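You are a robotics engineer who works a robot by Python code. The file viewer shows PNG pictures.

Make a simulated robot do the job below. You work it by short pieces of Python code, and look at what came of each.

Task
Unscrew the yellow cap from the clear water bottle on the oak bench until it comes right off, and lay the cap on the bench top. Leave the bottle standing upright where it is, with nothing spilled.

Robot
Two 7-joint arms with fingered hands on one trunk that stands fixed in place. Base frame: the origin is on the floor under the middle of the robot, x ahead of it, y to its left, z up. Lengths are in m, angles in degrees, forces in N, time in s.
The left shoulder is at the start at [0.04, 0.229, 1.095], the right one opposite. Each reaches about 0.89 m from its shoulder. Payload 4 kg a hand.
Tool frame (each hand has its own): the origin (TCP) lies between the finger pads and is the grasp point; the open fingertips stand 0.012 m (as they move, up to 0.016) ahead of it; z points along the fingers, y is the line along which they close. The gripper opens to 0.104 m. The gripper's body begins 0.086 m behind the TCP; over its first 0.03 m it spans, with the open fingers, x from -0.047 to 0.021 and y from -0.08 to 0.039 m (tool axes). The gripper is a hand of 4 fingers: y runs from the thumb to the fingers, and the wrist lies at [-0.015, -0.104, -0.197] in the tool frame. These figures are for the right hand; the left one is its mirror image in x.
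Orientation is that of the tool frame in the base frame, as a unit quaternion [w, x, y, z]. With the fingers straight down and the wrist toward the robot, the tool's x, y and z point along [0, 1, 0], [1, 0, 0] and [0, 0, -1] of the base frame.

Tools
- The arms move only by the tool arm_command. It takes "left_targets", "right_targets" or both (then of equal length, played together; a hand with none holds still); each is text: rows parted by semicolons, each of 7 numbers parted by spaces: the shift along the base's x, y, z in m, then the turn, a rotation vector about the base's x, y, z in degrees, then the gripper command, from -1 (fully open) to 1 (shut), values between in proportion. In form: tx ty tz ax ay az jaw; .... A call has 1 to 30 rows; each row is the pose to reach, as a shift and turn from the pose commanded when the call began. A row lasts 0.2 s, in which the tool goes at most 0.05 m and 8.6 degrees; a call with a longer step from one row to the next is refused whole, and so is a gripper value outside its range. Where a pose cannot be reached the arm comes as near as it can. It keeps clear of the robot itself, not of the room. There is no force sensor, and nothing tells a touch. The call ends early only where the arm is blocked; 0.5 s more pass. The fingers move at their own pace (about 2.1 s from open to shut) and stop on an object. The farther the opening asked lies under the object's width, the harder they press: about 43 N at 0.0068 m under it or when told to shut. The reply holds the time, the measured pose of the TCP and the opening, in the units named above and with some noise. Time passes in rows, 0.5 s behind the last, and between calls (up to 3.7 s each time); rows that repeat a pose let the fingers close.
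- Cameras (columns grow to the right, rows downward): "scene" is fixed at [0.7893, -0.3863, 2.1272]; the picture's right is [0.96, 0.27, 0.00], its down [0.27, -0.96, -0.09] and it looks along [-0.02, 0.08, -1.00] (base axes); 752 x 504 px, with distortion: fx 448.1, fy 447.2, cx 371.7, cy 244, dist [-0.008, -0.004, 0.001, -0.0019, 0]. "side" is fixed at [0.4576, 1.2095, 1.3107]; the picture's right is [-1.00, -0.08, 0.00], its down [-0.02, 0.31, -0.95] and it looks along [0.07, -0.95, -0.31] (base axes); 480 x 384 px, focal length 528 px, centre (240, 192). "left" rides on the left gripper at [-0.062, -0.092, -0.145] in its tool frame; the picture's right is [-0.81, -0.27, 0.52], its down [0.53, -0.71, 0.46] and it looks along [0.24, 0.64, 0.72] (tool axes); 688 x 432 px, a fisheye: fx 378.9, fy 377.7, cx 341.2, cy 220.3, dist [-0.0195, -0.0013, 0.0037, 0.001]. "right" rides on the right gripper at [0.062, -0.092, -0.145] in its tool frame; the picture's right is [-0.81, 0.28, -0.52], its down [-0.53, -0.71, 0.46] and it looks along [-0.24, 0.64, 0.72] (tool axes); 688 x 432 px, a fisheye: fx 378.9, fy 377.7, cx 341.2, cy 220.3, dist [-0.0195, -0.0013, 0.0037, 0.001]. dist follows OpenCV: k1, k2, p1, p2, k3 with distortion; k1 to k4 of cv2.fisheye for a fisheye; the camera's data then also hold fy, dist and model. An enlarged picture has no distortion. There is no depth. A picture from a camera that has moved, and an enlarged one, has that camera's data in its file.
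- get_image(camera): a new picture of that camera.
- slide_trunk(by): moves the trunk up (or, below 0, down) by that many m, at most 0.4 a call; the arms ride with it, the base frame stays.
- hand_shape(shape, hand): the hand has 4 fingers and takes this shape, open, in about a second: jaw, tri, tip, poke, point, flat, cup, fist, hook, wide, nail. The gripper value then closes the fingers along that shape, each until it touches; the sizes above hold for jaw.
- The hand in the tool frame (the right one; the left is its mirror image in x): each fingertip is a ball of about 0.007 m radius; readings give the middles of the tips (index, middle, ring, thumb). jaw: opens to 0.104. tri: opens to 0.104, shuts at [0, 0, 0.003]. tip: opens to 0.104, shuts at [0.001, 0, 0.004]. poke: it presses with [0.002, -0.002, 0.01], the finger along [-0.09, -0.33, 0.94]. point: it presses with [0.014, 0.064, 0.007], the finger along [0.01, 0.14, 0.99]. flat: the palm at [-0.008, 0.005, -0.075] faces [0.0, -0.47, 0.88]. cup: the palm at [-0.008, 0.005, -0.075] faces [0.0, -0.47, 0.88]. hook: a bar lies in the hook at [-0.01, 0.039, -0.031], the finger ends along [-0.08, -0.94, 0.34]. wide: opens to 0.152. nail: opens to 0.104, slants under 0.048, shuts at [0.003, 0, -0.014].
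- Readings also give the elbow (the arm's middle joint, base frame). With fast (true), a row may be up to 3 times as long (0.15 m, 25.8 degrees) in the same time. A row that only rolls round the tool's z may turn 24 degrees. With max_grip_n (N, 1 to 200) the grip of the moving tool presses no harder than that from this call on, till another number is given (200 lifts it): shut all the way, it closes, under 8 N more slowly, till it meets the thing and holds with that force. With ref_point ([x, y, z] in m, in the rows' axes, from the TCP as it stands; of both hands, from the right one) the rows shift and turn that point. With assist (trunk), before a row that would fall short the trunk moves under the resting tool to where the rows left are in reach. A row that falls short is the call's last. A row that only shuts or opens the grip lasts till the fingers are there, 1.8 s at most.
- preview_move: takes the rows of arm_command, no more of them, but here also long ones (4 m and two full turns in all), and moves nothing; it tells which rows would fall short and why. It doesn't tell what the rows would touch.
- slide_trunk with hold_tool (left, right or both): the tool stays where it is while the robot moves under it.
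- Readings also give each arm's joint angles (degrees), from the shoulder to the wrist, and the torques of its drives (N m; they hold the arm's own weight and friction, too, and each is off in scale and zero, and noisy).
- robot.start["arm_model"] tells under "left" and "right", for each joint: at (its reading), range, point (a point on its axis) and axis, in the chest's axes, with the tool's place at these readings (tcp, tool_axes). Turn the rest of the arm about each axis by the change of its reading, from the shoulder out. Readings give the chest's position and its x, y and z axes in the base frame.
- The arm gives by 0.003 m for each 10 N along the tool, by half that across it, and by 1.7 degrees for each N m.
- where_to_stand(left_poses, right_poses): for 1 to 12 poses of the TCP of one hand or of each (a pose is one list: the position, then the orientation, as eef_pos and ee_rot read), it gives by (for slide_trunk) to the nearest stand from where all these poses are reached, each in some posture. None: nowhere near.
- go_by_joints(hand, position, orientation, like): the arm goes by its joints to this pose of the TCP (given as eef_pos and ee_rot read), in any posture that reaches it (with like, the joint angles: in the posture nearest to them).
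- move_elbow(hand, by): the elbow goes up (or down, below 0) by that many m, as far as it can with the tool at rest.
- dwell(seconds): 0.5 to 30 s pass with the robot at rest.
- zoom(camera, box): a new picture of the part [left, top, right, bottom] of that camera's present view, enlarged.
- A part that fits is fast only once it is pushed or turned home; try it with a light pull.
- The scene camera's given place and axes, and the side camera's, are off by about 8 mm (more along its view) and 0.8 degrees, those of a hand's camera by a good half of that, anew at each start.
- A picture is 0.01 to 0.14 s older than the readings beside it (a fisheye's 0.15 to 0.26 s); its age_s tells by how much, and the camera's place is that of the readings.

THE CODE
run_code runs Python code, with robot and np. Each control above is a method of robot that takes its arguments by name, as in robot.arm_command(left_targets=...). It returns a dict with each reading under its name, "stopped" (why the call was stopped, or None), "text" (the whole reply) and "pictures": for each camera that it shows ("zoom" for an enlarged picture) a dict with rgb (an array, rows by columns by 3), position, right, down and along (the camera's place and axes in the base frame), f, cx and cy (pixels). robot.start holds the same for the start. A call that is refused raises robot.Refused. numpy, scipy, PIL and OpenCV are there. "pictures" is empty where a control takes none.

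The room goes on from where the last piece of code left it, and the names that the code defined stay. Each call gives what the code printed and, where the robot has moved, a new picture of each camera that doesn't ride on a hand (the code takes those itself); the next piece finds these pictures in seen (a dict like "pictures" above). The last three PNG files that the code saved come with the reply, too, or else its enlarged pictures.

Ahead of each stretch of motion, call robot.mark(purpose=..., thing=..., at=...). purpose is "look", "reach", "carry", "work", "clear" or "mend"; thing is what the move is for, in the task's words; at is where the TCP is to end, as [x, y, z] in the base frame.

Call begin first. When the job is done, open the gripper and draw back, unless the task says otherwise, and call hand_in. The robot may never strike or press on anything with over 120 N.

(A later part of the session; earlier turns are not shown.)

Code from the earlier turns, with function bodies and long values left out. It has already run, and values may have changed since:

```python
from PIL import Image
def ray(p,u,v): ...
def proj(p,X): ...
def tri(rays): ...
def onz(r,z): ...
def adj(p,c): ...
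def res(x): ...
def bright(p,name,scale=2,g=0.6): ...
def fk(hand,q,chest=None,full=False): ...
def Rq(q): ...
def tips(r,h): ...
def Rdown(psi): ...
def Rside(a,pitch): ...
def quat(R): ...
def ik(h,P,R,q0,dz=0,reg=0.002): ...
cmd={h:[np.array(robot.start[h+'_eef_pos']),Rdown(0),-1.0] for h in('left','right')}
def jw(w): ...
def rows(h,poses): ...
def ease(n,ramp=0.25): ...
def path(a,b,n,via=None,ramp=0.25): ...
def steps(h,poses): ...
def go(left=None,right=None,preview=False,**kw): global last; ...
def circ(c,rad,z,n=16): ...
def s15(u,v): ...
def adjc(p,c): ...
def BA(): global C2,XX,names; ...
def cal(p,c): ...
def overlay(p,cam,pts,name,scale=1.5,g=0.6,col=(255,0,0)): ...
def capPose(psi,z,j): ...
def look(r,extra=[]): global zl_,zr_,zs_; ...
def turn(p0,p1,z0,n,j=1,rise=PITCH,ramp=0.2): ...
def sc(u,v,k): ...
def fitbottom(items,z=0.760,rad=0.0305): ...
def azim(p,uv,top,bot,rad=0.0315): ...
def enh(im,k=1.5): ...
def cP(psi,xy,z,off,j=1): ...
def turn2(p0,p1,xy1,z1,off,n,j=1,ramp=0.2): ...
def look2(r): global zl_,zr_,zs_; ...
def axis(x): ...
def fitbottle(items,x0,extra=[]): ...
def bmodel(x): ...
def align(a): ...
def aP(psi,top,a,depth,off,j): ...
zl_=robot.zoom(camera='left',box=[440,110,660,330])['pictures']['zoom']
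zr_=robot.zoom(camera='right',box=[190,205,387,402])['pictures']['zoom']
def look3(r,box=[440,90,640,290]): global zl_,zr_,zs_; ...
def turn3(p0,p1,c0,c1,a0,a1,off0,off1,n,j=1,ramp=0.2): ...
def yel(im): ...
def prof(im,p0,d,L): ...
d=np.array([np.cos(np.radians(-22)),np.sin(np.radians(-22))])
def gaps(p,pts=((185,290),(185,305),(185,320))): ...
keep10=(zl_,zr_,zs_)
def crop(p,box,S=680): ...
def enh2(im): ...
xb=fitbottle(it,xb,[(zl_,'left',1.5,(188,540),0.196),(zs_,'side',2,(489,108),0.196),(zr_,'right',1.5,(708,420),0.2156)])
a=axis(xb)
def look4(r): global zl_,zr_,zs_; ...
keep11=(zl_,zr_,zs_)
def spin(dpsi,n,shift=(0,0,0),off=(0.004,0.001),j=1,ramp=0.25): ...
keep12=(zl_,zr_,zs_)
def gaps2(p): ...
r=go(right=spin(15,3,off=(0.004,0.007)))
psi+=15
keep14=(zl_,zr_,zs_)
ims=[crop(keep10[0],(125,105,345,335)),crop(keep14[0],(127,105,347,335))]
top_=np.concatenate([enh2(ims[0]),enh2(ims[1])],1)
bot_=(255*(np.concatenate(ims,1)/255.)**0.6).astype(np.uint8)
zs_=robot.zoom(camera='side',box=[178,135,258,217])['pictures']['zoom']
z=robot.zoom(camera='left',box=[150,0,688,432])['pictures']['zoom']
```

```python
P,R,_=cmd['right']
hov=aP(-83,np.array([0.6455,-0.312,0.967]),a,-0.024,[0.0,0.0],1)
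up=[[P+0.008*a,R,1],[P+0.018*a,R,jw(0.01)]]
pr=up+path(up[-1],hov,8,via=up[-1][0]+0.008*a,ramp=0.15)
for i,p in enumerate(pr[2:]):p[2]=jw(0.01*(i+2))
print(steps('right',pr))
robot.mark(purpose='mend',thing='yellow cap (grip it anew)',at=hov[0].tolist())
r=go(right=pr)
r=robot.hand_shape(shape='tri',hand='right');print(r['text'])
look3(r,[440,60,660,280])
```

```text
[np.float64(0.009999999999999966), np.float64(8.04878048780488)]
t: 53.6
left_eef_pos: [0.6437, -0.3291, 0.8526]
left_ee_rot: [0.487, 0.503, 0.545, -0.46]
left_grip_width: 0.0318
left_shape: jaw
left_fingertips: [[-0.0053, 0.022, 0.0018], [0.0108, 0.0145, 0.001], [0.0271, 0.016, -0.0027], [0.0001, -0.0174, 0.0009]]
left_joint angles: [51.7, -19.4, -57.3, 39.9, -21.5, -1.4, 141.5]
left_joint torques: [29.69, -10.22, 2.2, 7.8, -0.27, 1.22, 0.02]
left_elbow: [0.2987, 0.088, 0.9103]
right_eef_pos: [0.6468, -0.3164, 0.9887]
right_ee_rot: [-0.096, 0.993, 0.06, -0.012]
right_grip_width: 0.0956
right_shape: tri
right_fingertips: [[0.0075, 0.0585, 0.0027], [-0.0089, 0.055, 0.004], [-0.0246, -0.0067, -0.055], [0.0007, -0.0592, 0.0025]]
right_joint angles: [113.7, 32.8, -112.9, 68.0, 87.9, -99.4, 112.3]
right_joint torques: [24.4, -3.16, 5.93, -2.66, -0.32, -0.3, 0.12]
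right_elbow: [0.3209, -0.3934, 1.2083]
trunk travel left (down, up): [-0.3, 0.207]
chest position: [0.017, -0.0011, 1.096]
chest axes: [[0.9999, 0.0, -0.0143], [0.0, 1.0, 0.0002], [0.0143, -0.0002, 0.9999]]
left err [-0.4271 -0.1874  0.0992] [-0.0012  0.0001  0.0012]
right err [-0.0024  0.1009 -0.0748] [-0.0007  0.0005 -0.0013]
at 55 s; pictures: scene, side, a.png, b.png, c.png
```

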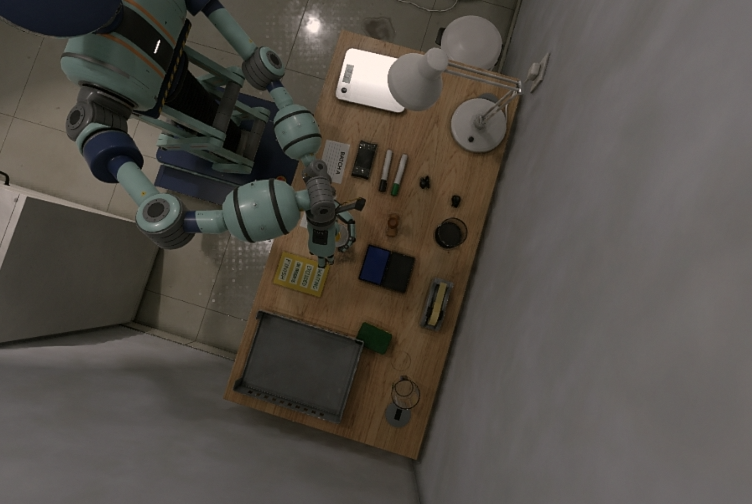

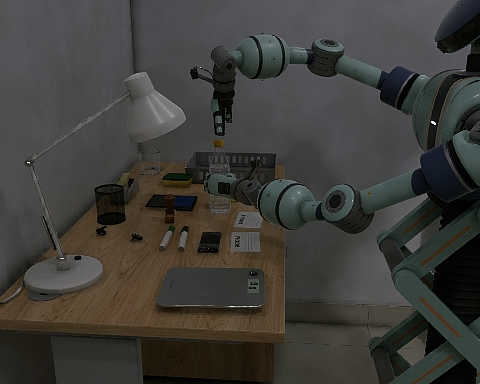

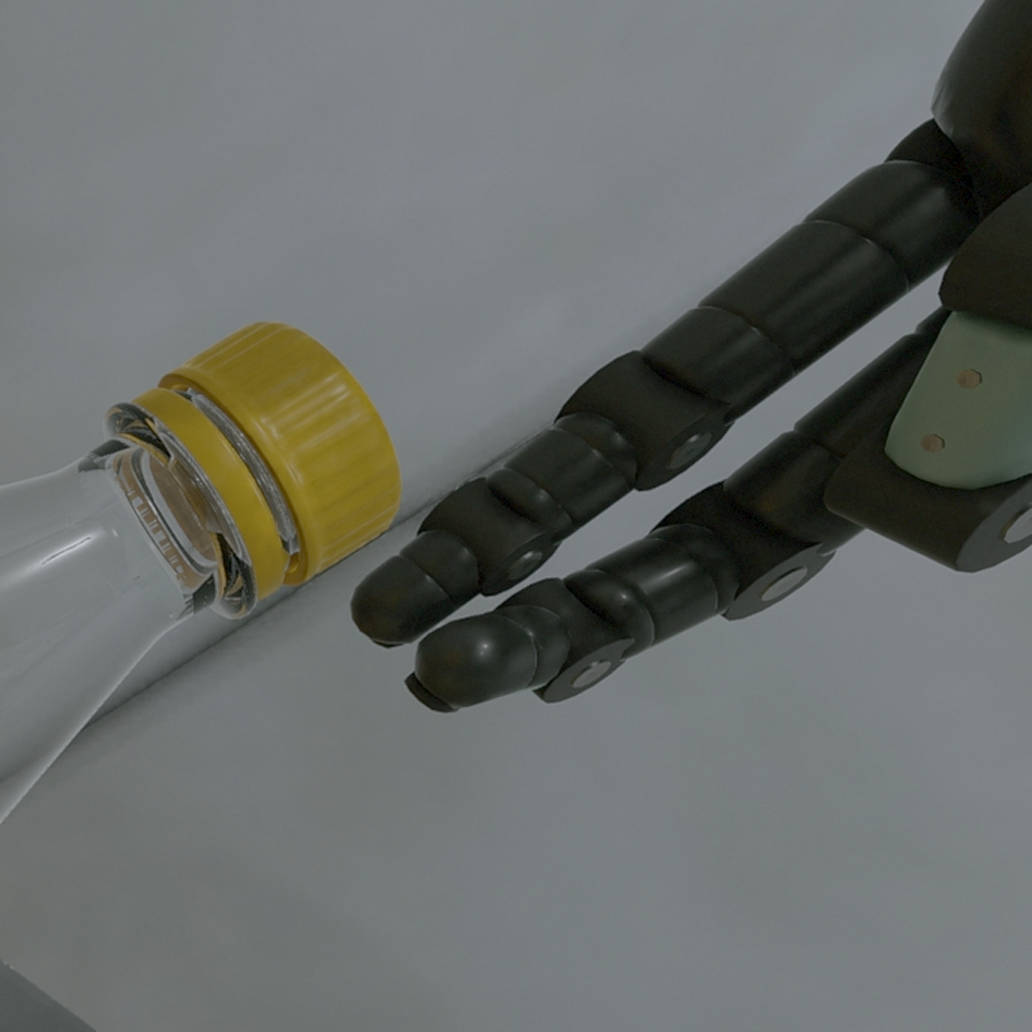

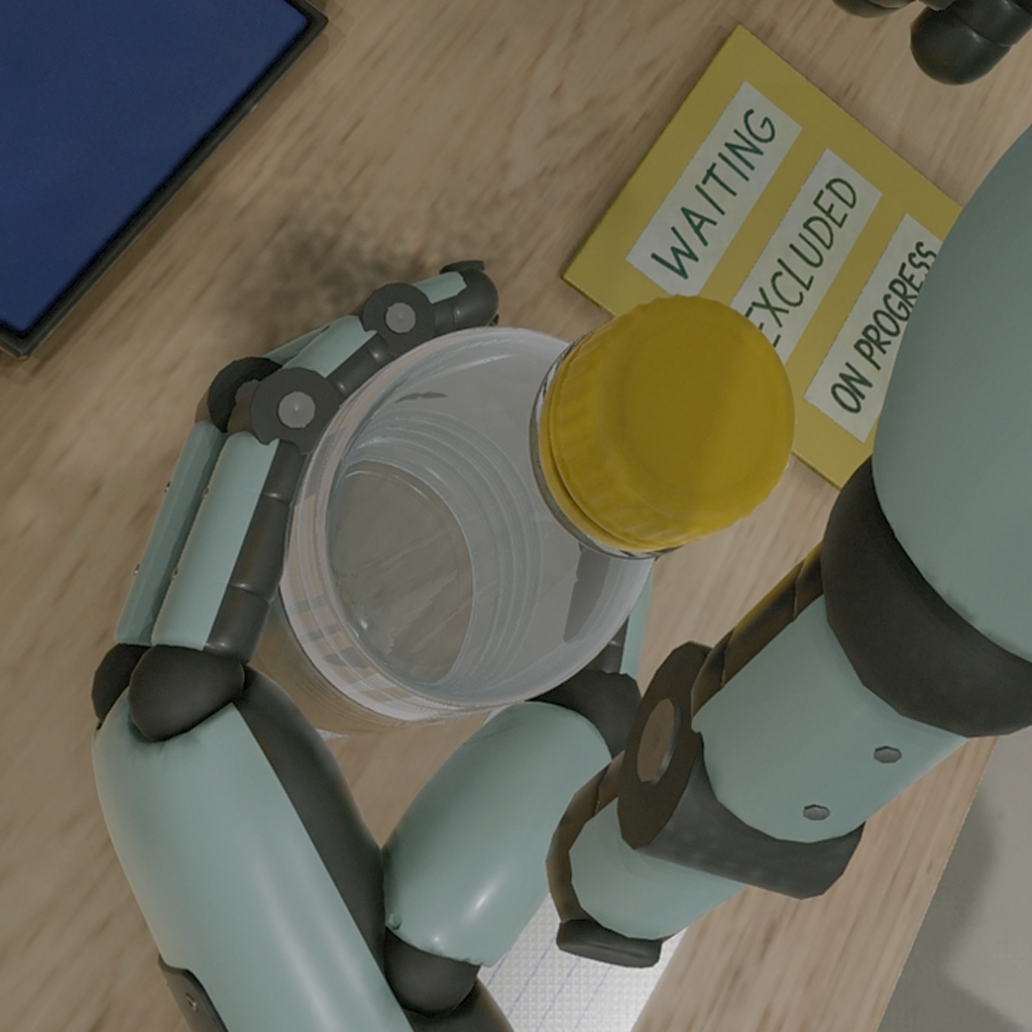

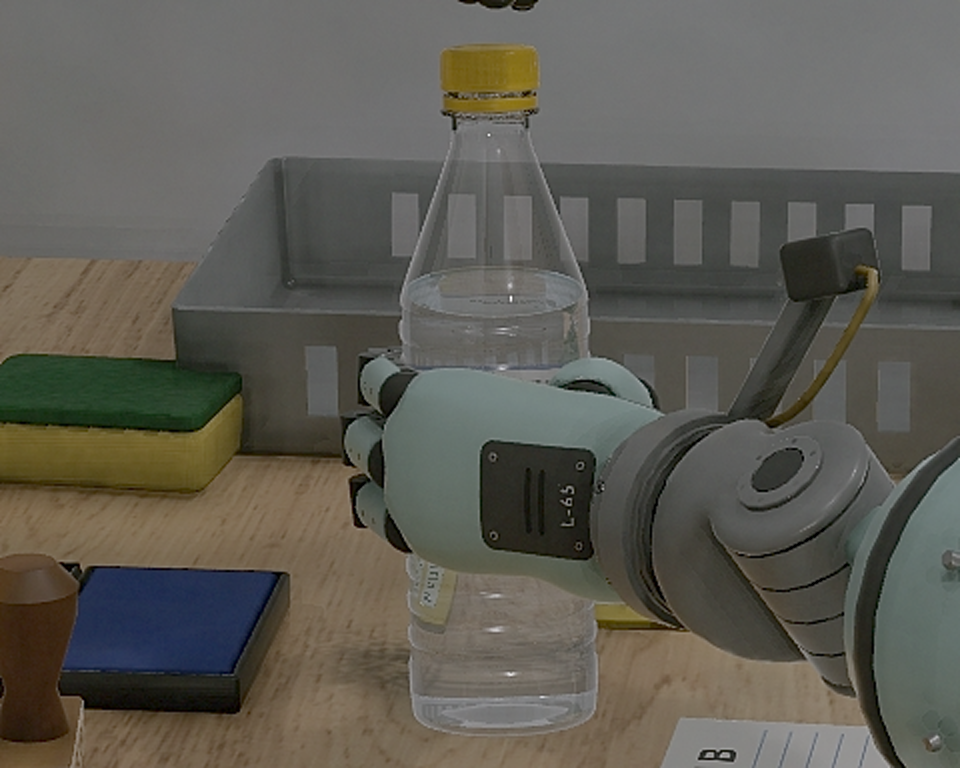

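```python
it=[(zl_,'left',1.5,[(20,481),(60,471),(120,682),(40,778),(220,342),(360,548)]),
(zs_,'side',2,[(411,690),(597,690),(407,610),(595,610),(399,325),(589,325),(431,200),(555,200),(504,735),(441,68),(539,68)]),
(zr_,'right',1.5,[(500,327),(370,377),(284,560),(440,720)])]
xb=fitbottle(it,xb,[(zl_,'left',1.5,(180,510),0.196),(zs_,'side',2,(490,112),0.196),(zr_,'right',1.5,(696,408),0.2156)])
a=axis(xb);top=xb[:3]+0.2156*a;print(top)
g=aP(-83,top+0.0005*a,a,0.003,[0.003,0.0005],jw(0.038))
pr=path([cmd['right'][0],cmd['right'][1],jw(0.096)],g,8,via=g[0]+0.022*a,ramp=0.35)
for i,p in enumerate(pr):p[2]=jw(max(0.038,0.096-0.0095*(i+1)))
print(steps('right',pr))
robot.mark(purpose='reach',thing='yellow cap',at=g[0].tolist())
r=go(right=pr);print(r['text'])
def tipcircle(r):
    T=np.array(r['right_fingertips'])[[0,1,3],:2]
    A=2*(T[1:]-T[0]);b=(T[1:]**2).sum(1)-(T[0]**2).sum();c=np.linalg.solve(A,b)
    print('tips circle',c*1000,np.linalg.norm(T[0]-c)*1000,'angles',np.degrees(np.arctan2(*(T-c).T[::-1])));return c
look4(r)
```

```text
foot [ 0.6413 -0.2787  0.7531] lean x,y [ 1.8976 -7.4905] cap mid [ 0.6482 -0.3059  0.9602] lowest 0.7496185886813934 res [ -0.9  -1.   -1.5  -1.1   0.3   0.5  -0.7  -0.9  -0.5  -1.6  -0.8  -1.4  -0.8  -0.2   0.6  -0.5   0.8   0.8   1.3 -17.2   0.   -1.8  -1.6   0.
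  -1.1  -0.1  -0.4   0.4  -1.2   0.3]
[ 0.6484 -0.3067  0.9668]
[np.float64(0.006281280757275155), np.float64(0.6583194148239943)]
t: 57.0
left_eef_pos: [0.6438, -0.329, 0.8526]
left_ee_rot: [0.488, 0.502, 0.546, -0.46]
left_grip_width: 0.0318
left_shape: jaw
left_fingertips: [[-0.0053, 0.022, 0.0018], [0.0108, 0.0145, 0.001], [0.0271, 0.016, -0.0027], [0.0001, -0.0174, 0.0009]]
left_joint angles: [51.7, -19.4, -57.3, 39.9, -21.5, -1.4, 141.5]
left_joint torques: [29.81, -11.03, 2.62, 7.84, -0.13, 1.23, 0.0]
left_elbow: [0.2987, 0.088, 0.9103]
right_eef_pos: [0.645, -0.3064, 0.9633]
right_ee_rot: [-0.065, 0.996, 0.061, -0.013]
right_grip_width: 0.0383
right_shape: tri
right_fingertips: [[0.0092, 0.0244, 0.004], [-0.0083, 0.0249, 0.003], [-0.025, -0.0074, -0.0549], [-0.0001, -0.0256, 0.0031]]
right_joint angles: [111.7, 31.4, -113.9, 70.5, 85.3, -99.0, 116.2]
right_joint torques: [23.7, -3.47, 6.22, -2.96, -0.25, -0.33, 0.09]
right_elbow: [0.3309, -0.3844, 1.1977]
right joints allow a turn about the tool's z of: [40.0, -170.0]
trunk travel left (down, up): [-0.3, 0.207]
chest position: [0.017, -0.001, 1.096]
chest axes: [[0.9999, 0.0, -0.0143], [0.0, 1.0, 0.0001], [0.0143, -0.0001, 0.9999]]
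left err [-0.4876 -0.1419  0.2724] [-0.0011  0.0002  0.0012]
right err [-0.1391  0.0553  0.0153] [-0.0015  0.0003 -0.0005]
at 57 s; pictures: scene, side, a.png, b.png, c.png
```

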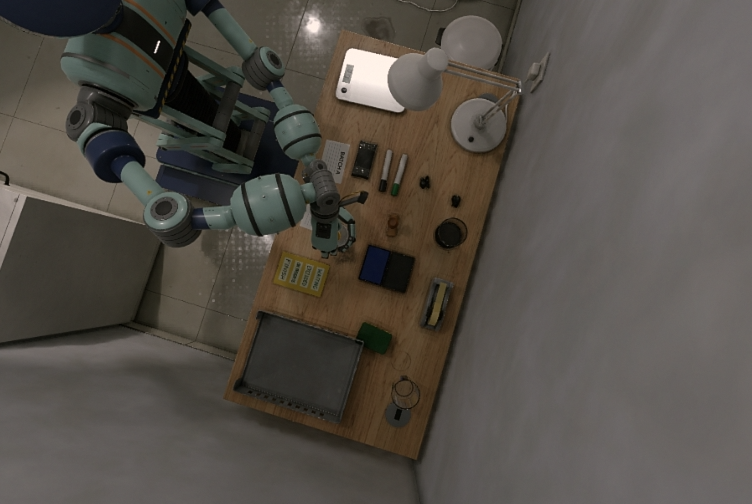

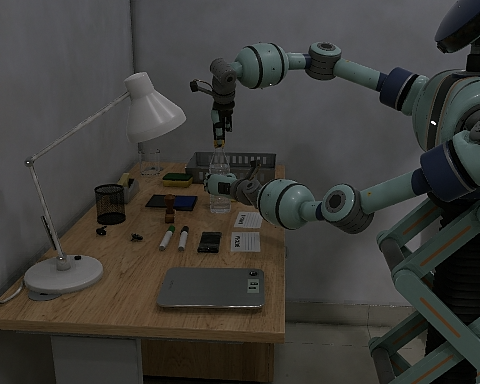

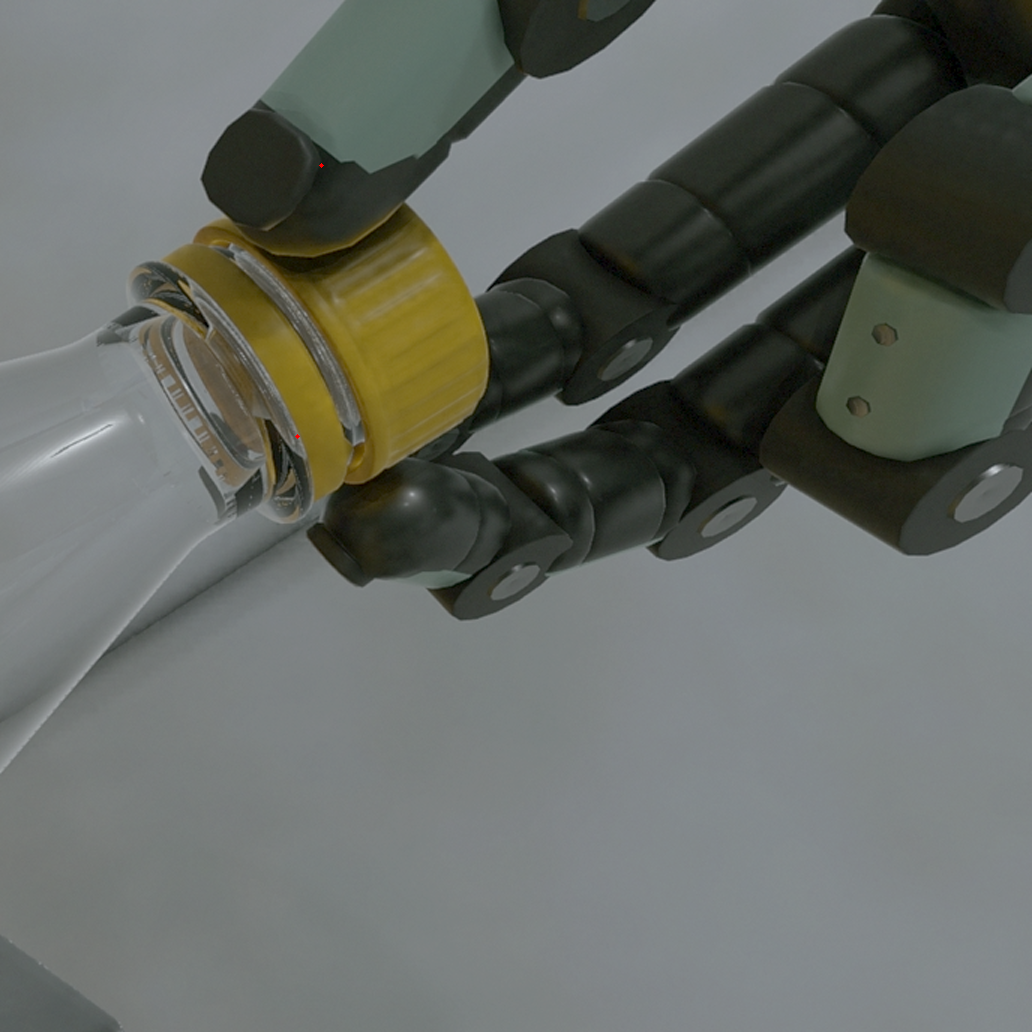

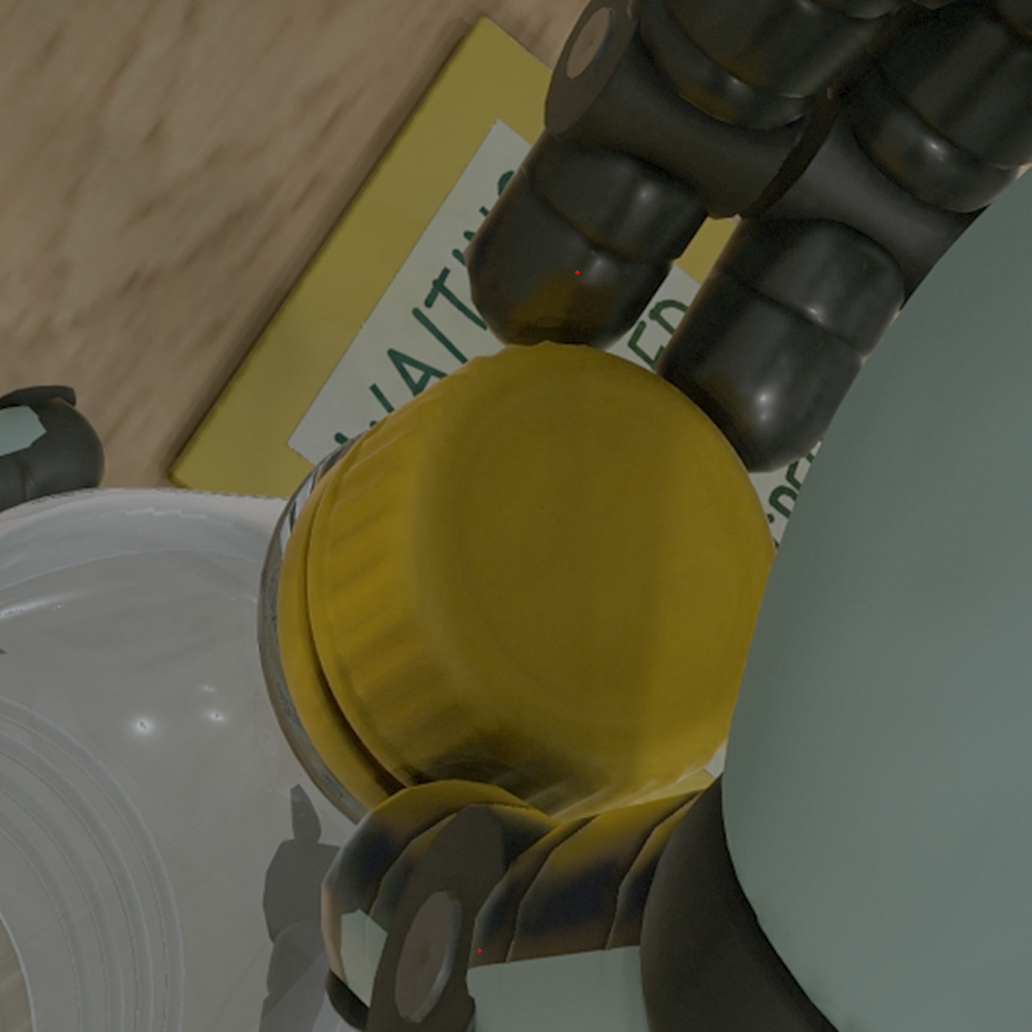

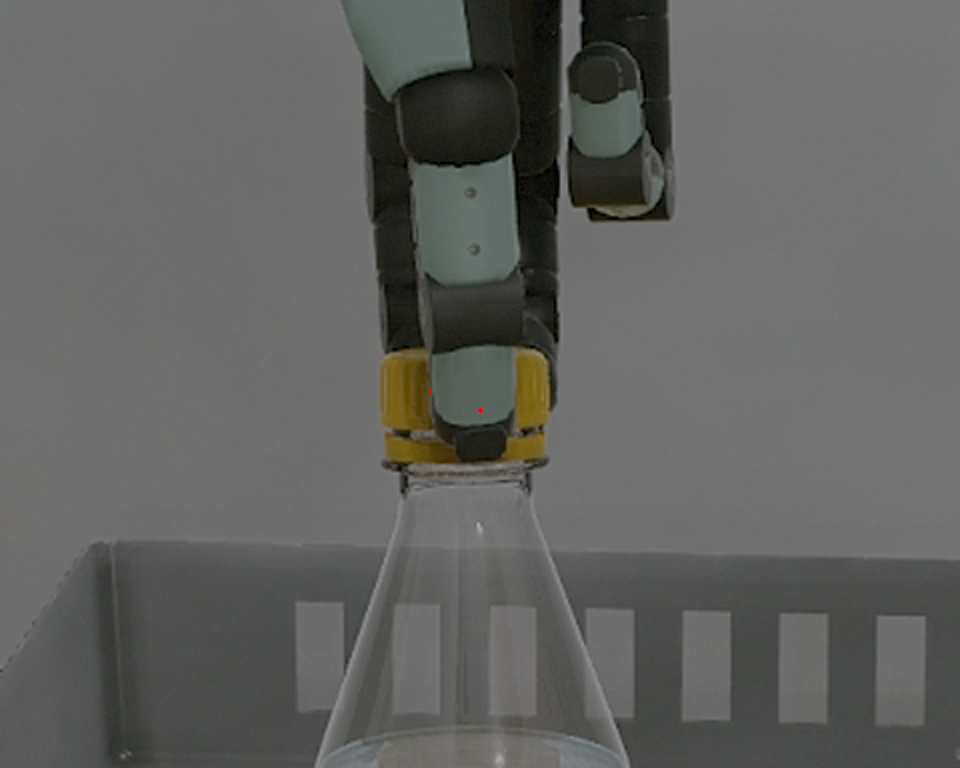

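```python
P,R,j=cmd['right']
P1=P+0.0012*R[:,0]-0.0007*R[:,2]
r=go(right=[[P1,R,jw(0.034)],[P1,R,1],[P1,R,1]],max_grip_n=200);print(r['text']);tipcircle(r)
look4(r);psi=-83;r15=r;keep15=(zl_,zr_,zs_)
```

```text
t: 58.4
left_eef_pos: [0.6443, -0.3289, 0.8516]
left_ee_rot: [0.485, 0.503, 0.547, -0.46]
left_grip_width: 0.0319
left_shape: jaw
left_fingertips: [[-0.0053, 0.022, 0.0018], [0.0108, 0.0145, 0.001], [0.0271, 0.016, -0.0027], [-0.0012, -0.0176, -0.0003]]
left_joint angles: [52.1, -19.4, -58.0, 39.7, -21.2, -1.7, 141.9]
left_joint torques: [28.76, -10.04, 2.67, 6.56, -0.25, 1.15, 0.07]
left_elbow: [0.3, 0.0893, 0.9144]
right_eef_pos: [0.6454, -0.3055, 0.9645]
right_ee_rot: [-0.066, 0.996, 0.06, -0.015]
right_grip_width: 0.0199
right_shape: tri
right_fingertips: [[0.0113, 0.0205, 0.0036], [-0.0098, 0.0184, 0.0034], [-0.0258, -0.0071, -0.0635], [-0.0015, -0.0162, 0.0011]]
right_joint angles: [111.6, 31.3, -113.8, 70.0, 85.4, -99.0, 115.9]
right_joint torques: [25.68, -1.87, 5.92, -2.76, -0.56, -0.25, 0.14]
right_elbow: [0.3327, -0.3855, 1.1969]
right joints allow a turn about the tool's z of: [40.0, -170.0]
trunk travel left (down, up): [-0.3, 0.207]
chest position: [0.017, -0.0011, 1.096]
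chest axes: [[0.9999, 0.0, -0.0143], [0.0, 1.0, 0.0002], [0.0143, -0.0002, 0.9999]]
tips circle [2.3845 3.0273] 19.61581168281021 angles [  62.9668  128.4006 -101.4217]
left err [-0.206   0.0492  0.1096] [-0.0006  0.0003  0.0002]
right err [-0.0403  0.298  -0.0851] [-0.0023  0.0011  0.    ]
at 58 s; pictures: scene, side, a.png, b.png, c.png
```

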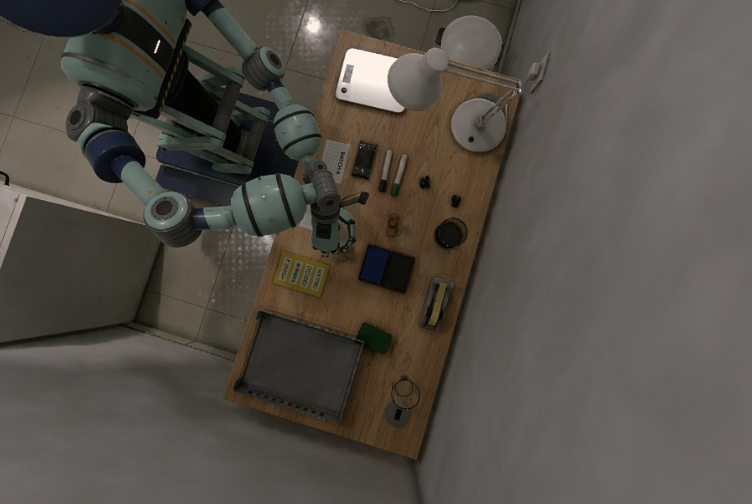

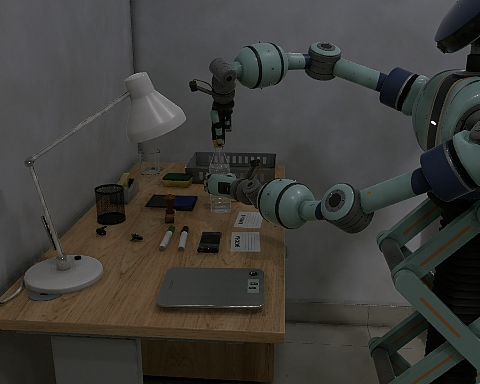

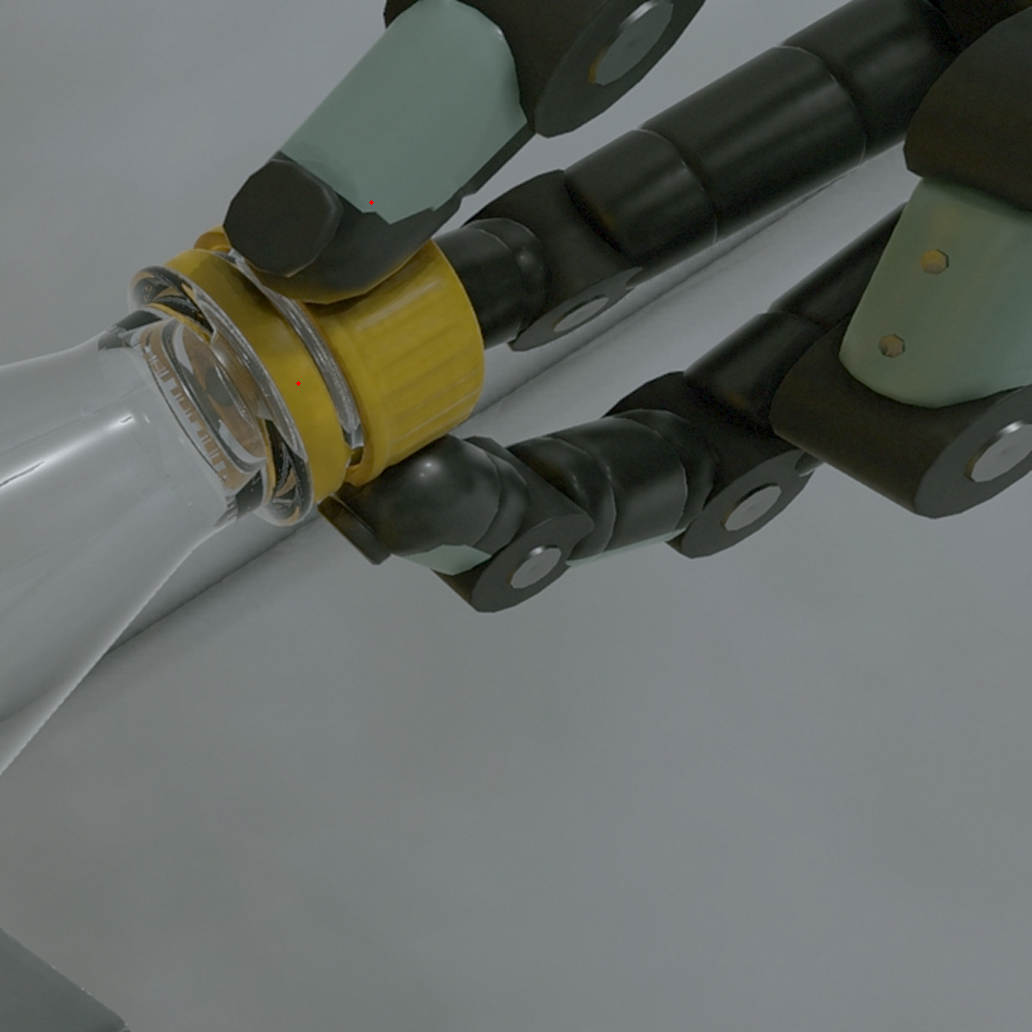

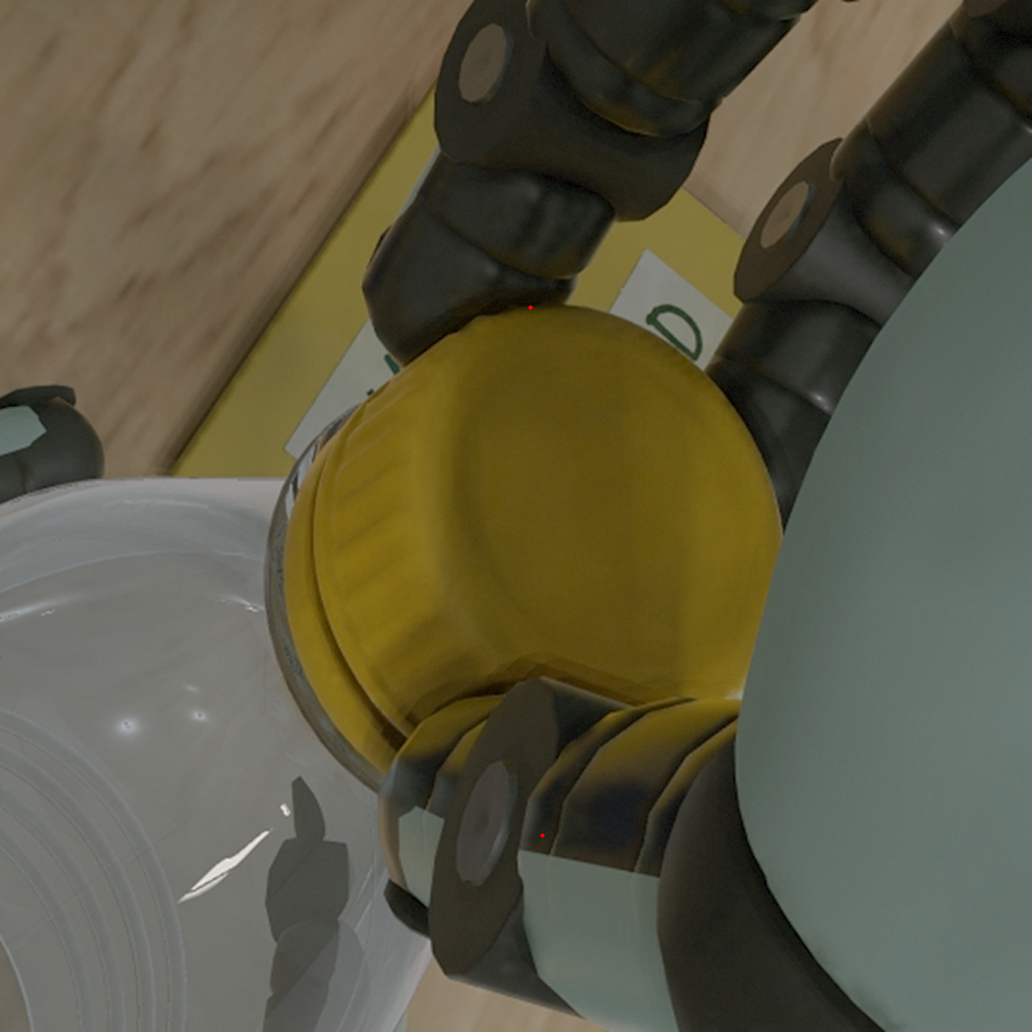

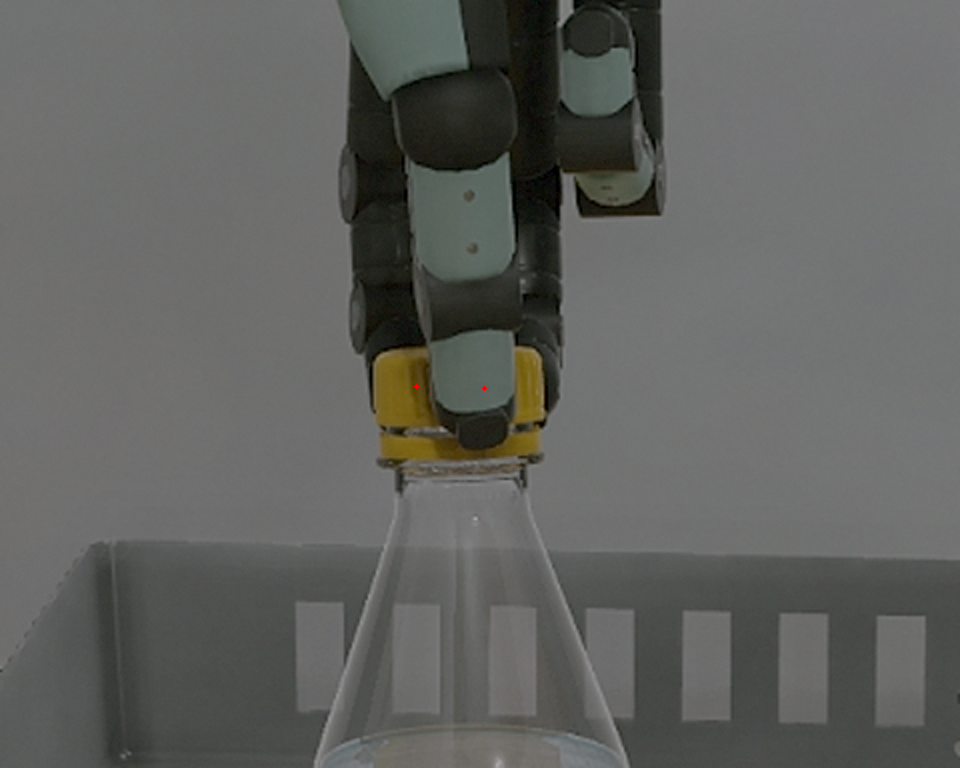

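```python
robot.mark(purpose='work',thing='yellow cap',at=cmd['right'][0].tolist())
r=go(right=spin(25,5,off=(0.003,0.002)));psi+=25;print(r['text']);tipcircle(r)
look4(r);gaps2(zl_)
```

```text
t: 59.9
left_eef_pos: [0.645, -0.3273, 0.8516]
left_ee_rot: [0.486, 0.498, 0.551, -0.461]
left_grip_width: 0.0317
left_shape: jaw
left_fingertips: [[-0.0041, 0.0218, 0.0016], [0.0108, 0.0145, 0.001], [0.0271, 0.016, -0.0027], [-0.0012, -0.0168, 0.0012]]
left_joint angles: [52.1, -19.2, -58.0, 40.1, -20.8, -2.3, 142.2]
left_joint torques: [26.32, -13.23, 0.94, 7.4, -0.6, 1.93, -0.26]
left_elbow: [0.3001, 0.0912, 0.9133]
right_eef_pos: [0.6451, -0.3081, 0.9628]
right_ee_rot: [-0.068, 0.96, 0.273, 0.001]
right_grip_width: 0.0182
right_shape: tri
right_fingertips: [[0.012, 0.021, 0.0041], [-0.0091, 0.0121, 0.0011], [-0.0246, -0.0035, -0.066], [0.01, -0.0171, 0.0012]]
right_joint angles: [114.1, 39.6, -113.8, 82.9, 79.2, -86.5, 99.9]
right_joint torques: [25.13, -4.95, 8.08, -2.94, -0.94, 1.2, -0.01]
right_elbow: [0.2996, -0.428, 1.2005]
right joints allow a turn about the tool's z of: [60.0, -150.0]
trunk travel left (down, up): [-0.3, 0.207]
chest position: [0.0164, 0.0005, 1.0944]
chest axes: [[0.9999, 0.0, -0.0144], [0.0, 1.0, 0.0001], [0.0144, -0.0001, 0.9999]]
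tips circle [7.5315 2.1321] 19.389847294176914 angles [ 76.6761 149.064  -82.6859]
left err [-0.3931  0.5293  0.6516] [0.0001 0.0019 0.0002]
right err [ 0.0331  0.1676 -0.2407] [-0.0022  0.     -0.0015]
[ 1.5 19.8 29.2 13.5 91.5] [ 4.2 21.8 27.5 14.  87.2] [ 5.  23.8 27.2 12.5 81.5]
at 60 s; pictures: scene, side, a.png, b.png, c.png
```

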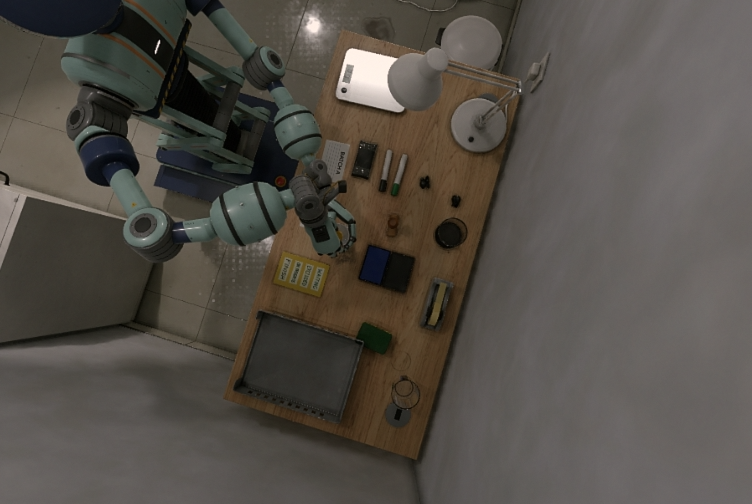

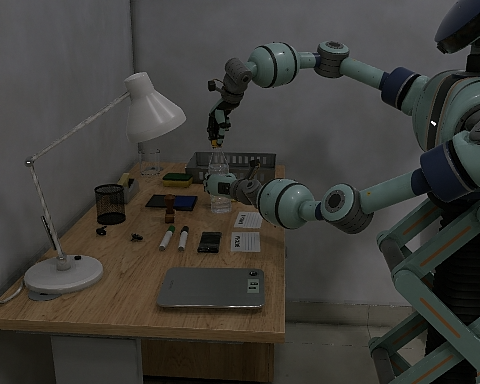

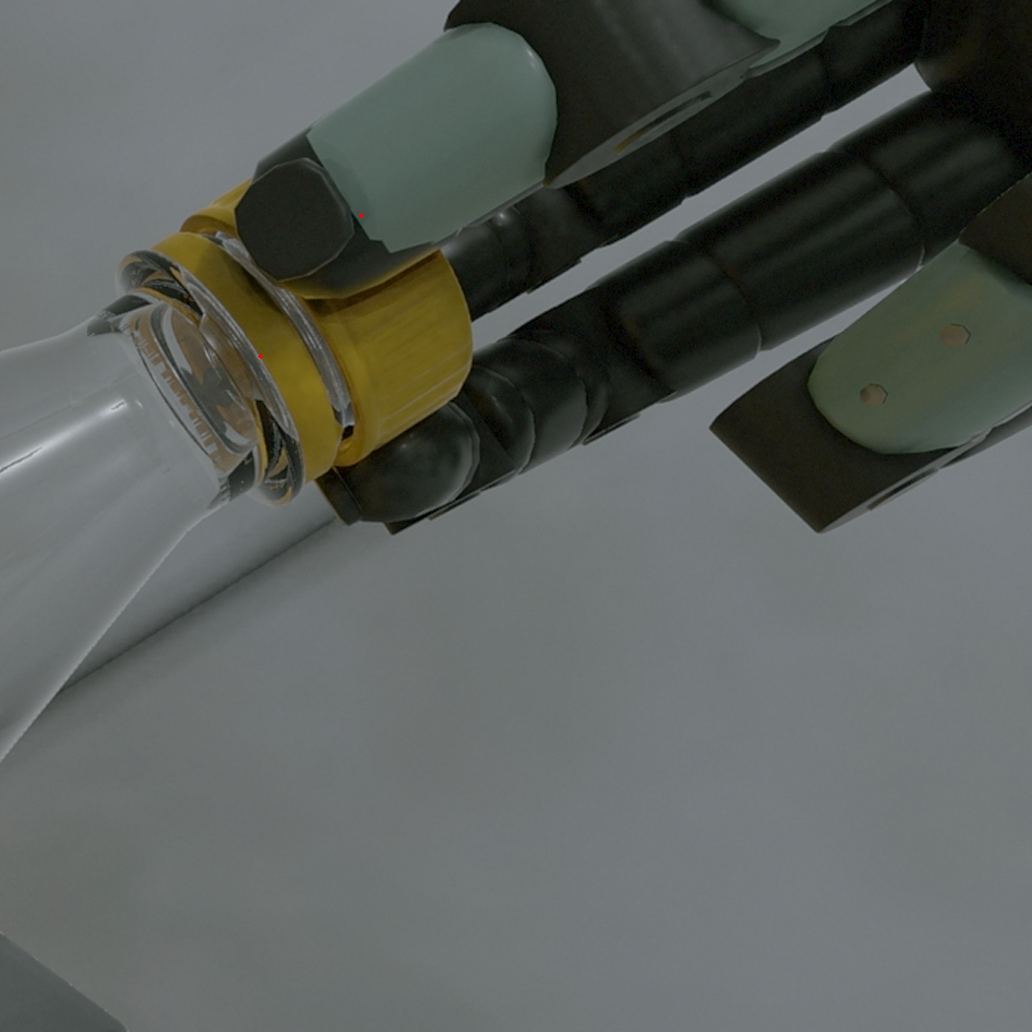

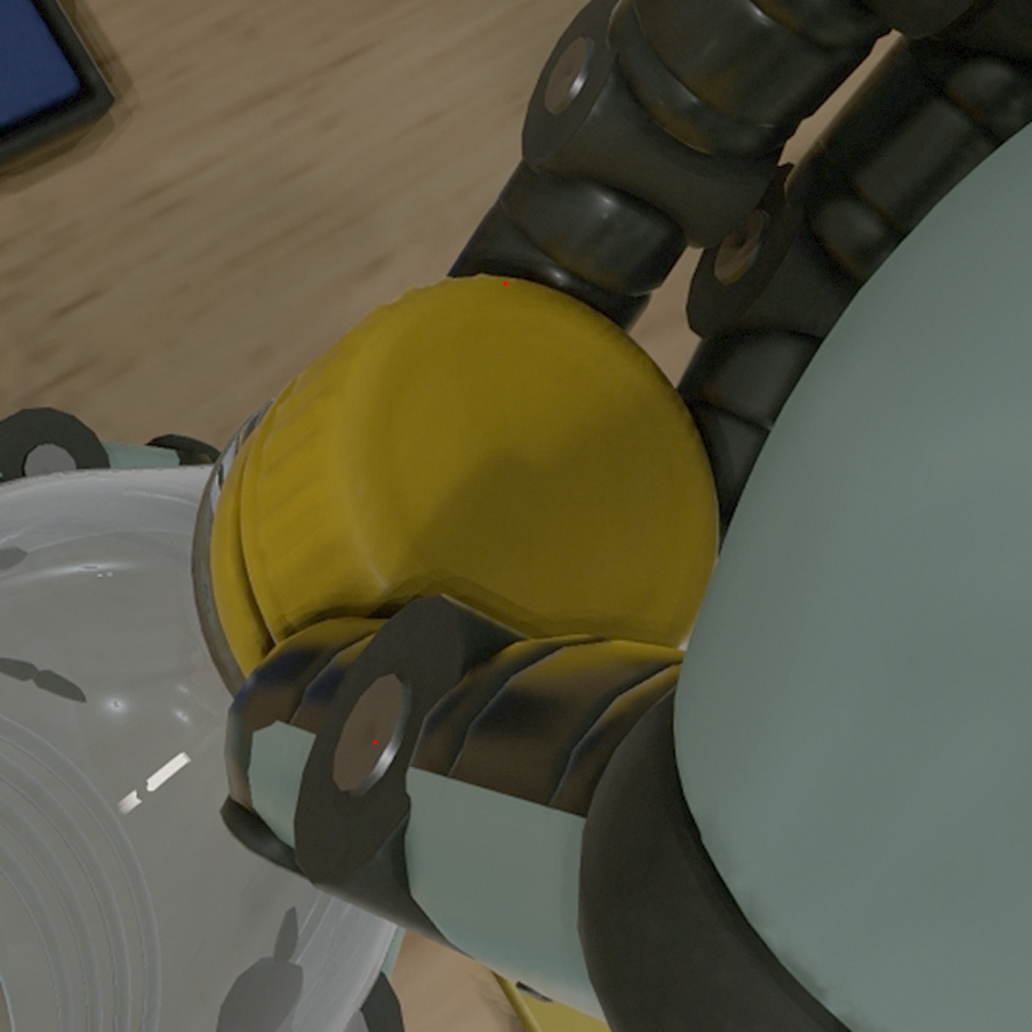

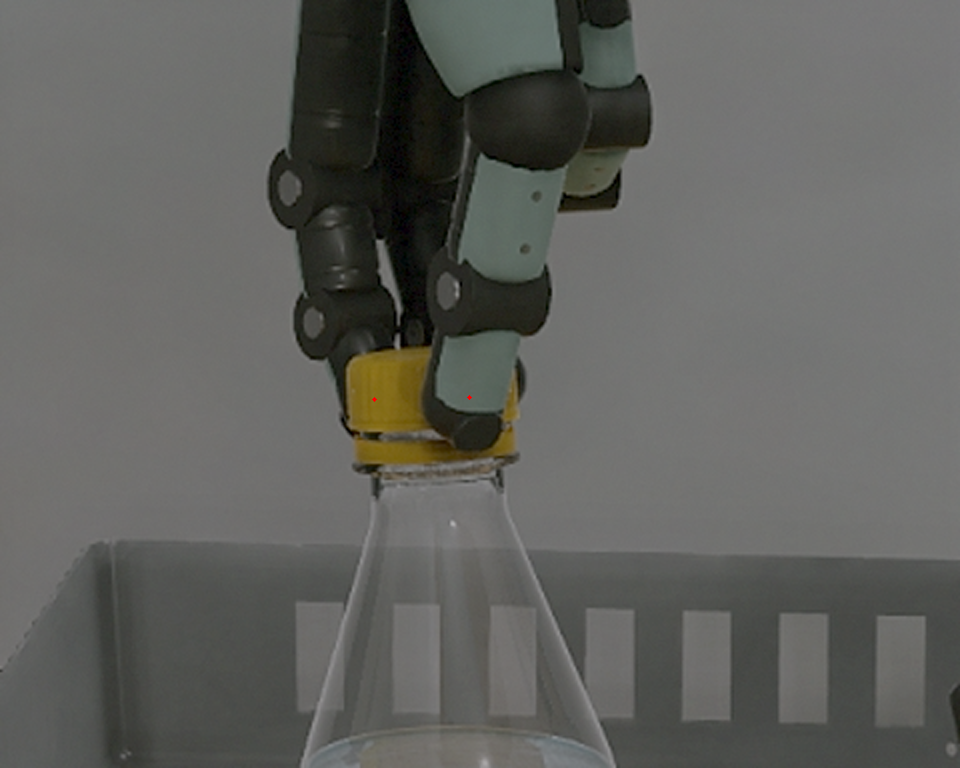

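```python
r=go(right=spin(10,2,off=(0.0075,0.002)));psi+=10;print(r['right_fingertips'],r['right_grip_width'],r['right_joint torques'],r['left_joint torques']);tipcircle(r)
look4(r);gaps2(zl_)
```

```text
[[0.0203, 0.0184, 0.0031], [-0.0099, 0.0125, 0.002], [-0.0246, -0.0035, -0.066], [0.0097, -0.0146, -0.0002]] 0.0161 [23.75, -4.95, 8.13, -2.15, -0.94, 1.61, -0.29] [26.59, -11.97, 1.53, 8.93, -0.62, 2.25, -0.18]
tips circle [7.3683 4.3514] 19.09431088731923 angles [ 47.3704 154.7382 -82.9857]
left err [-0.2666  0.4972  1.3414] [0.002  0.0016 0.0004]
right err [-0.2692  0.4566 -0.8806] [-0.0025  0.0008 -0.0011]
[28.  13.8 91.2] [ 0.8 21.5 28.  13.5 89.2] [ 1.2 24.  26.8 13.2 85. ]
at 61 s; pictures: scene, side, a.png, b.png, c.png
```

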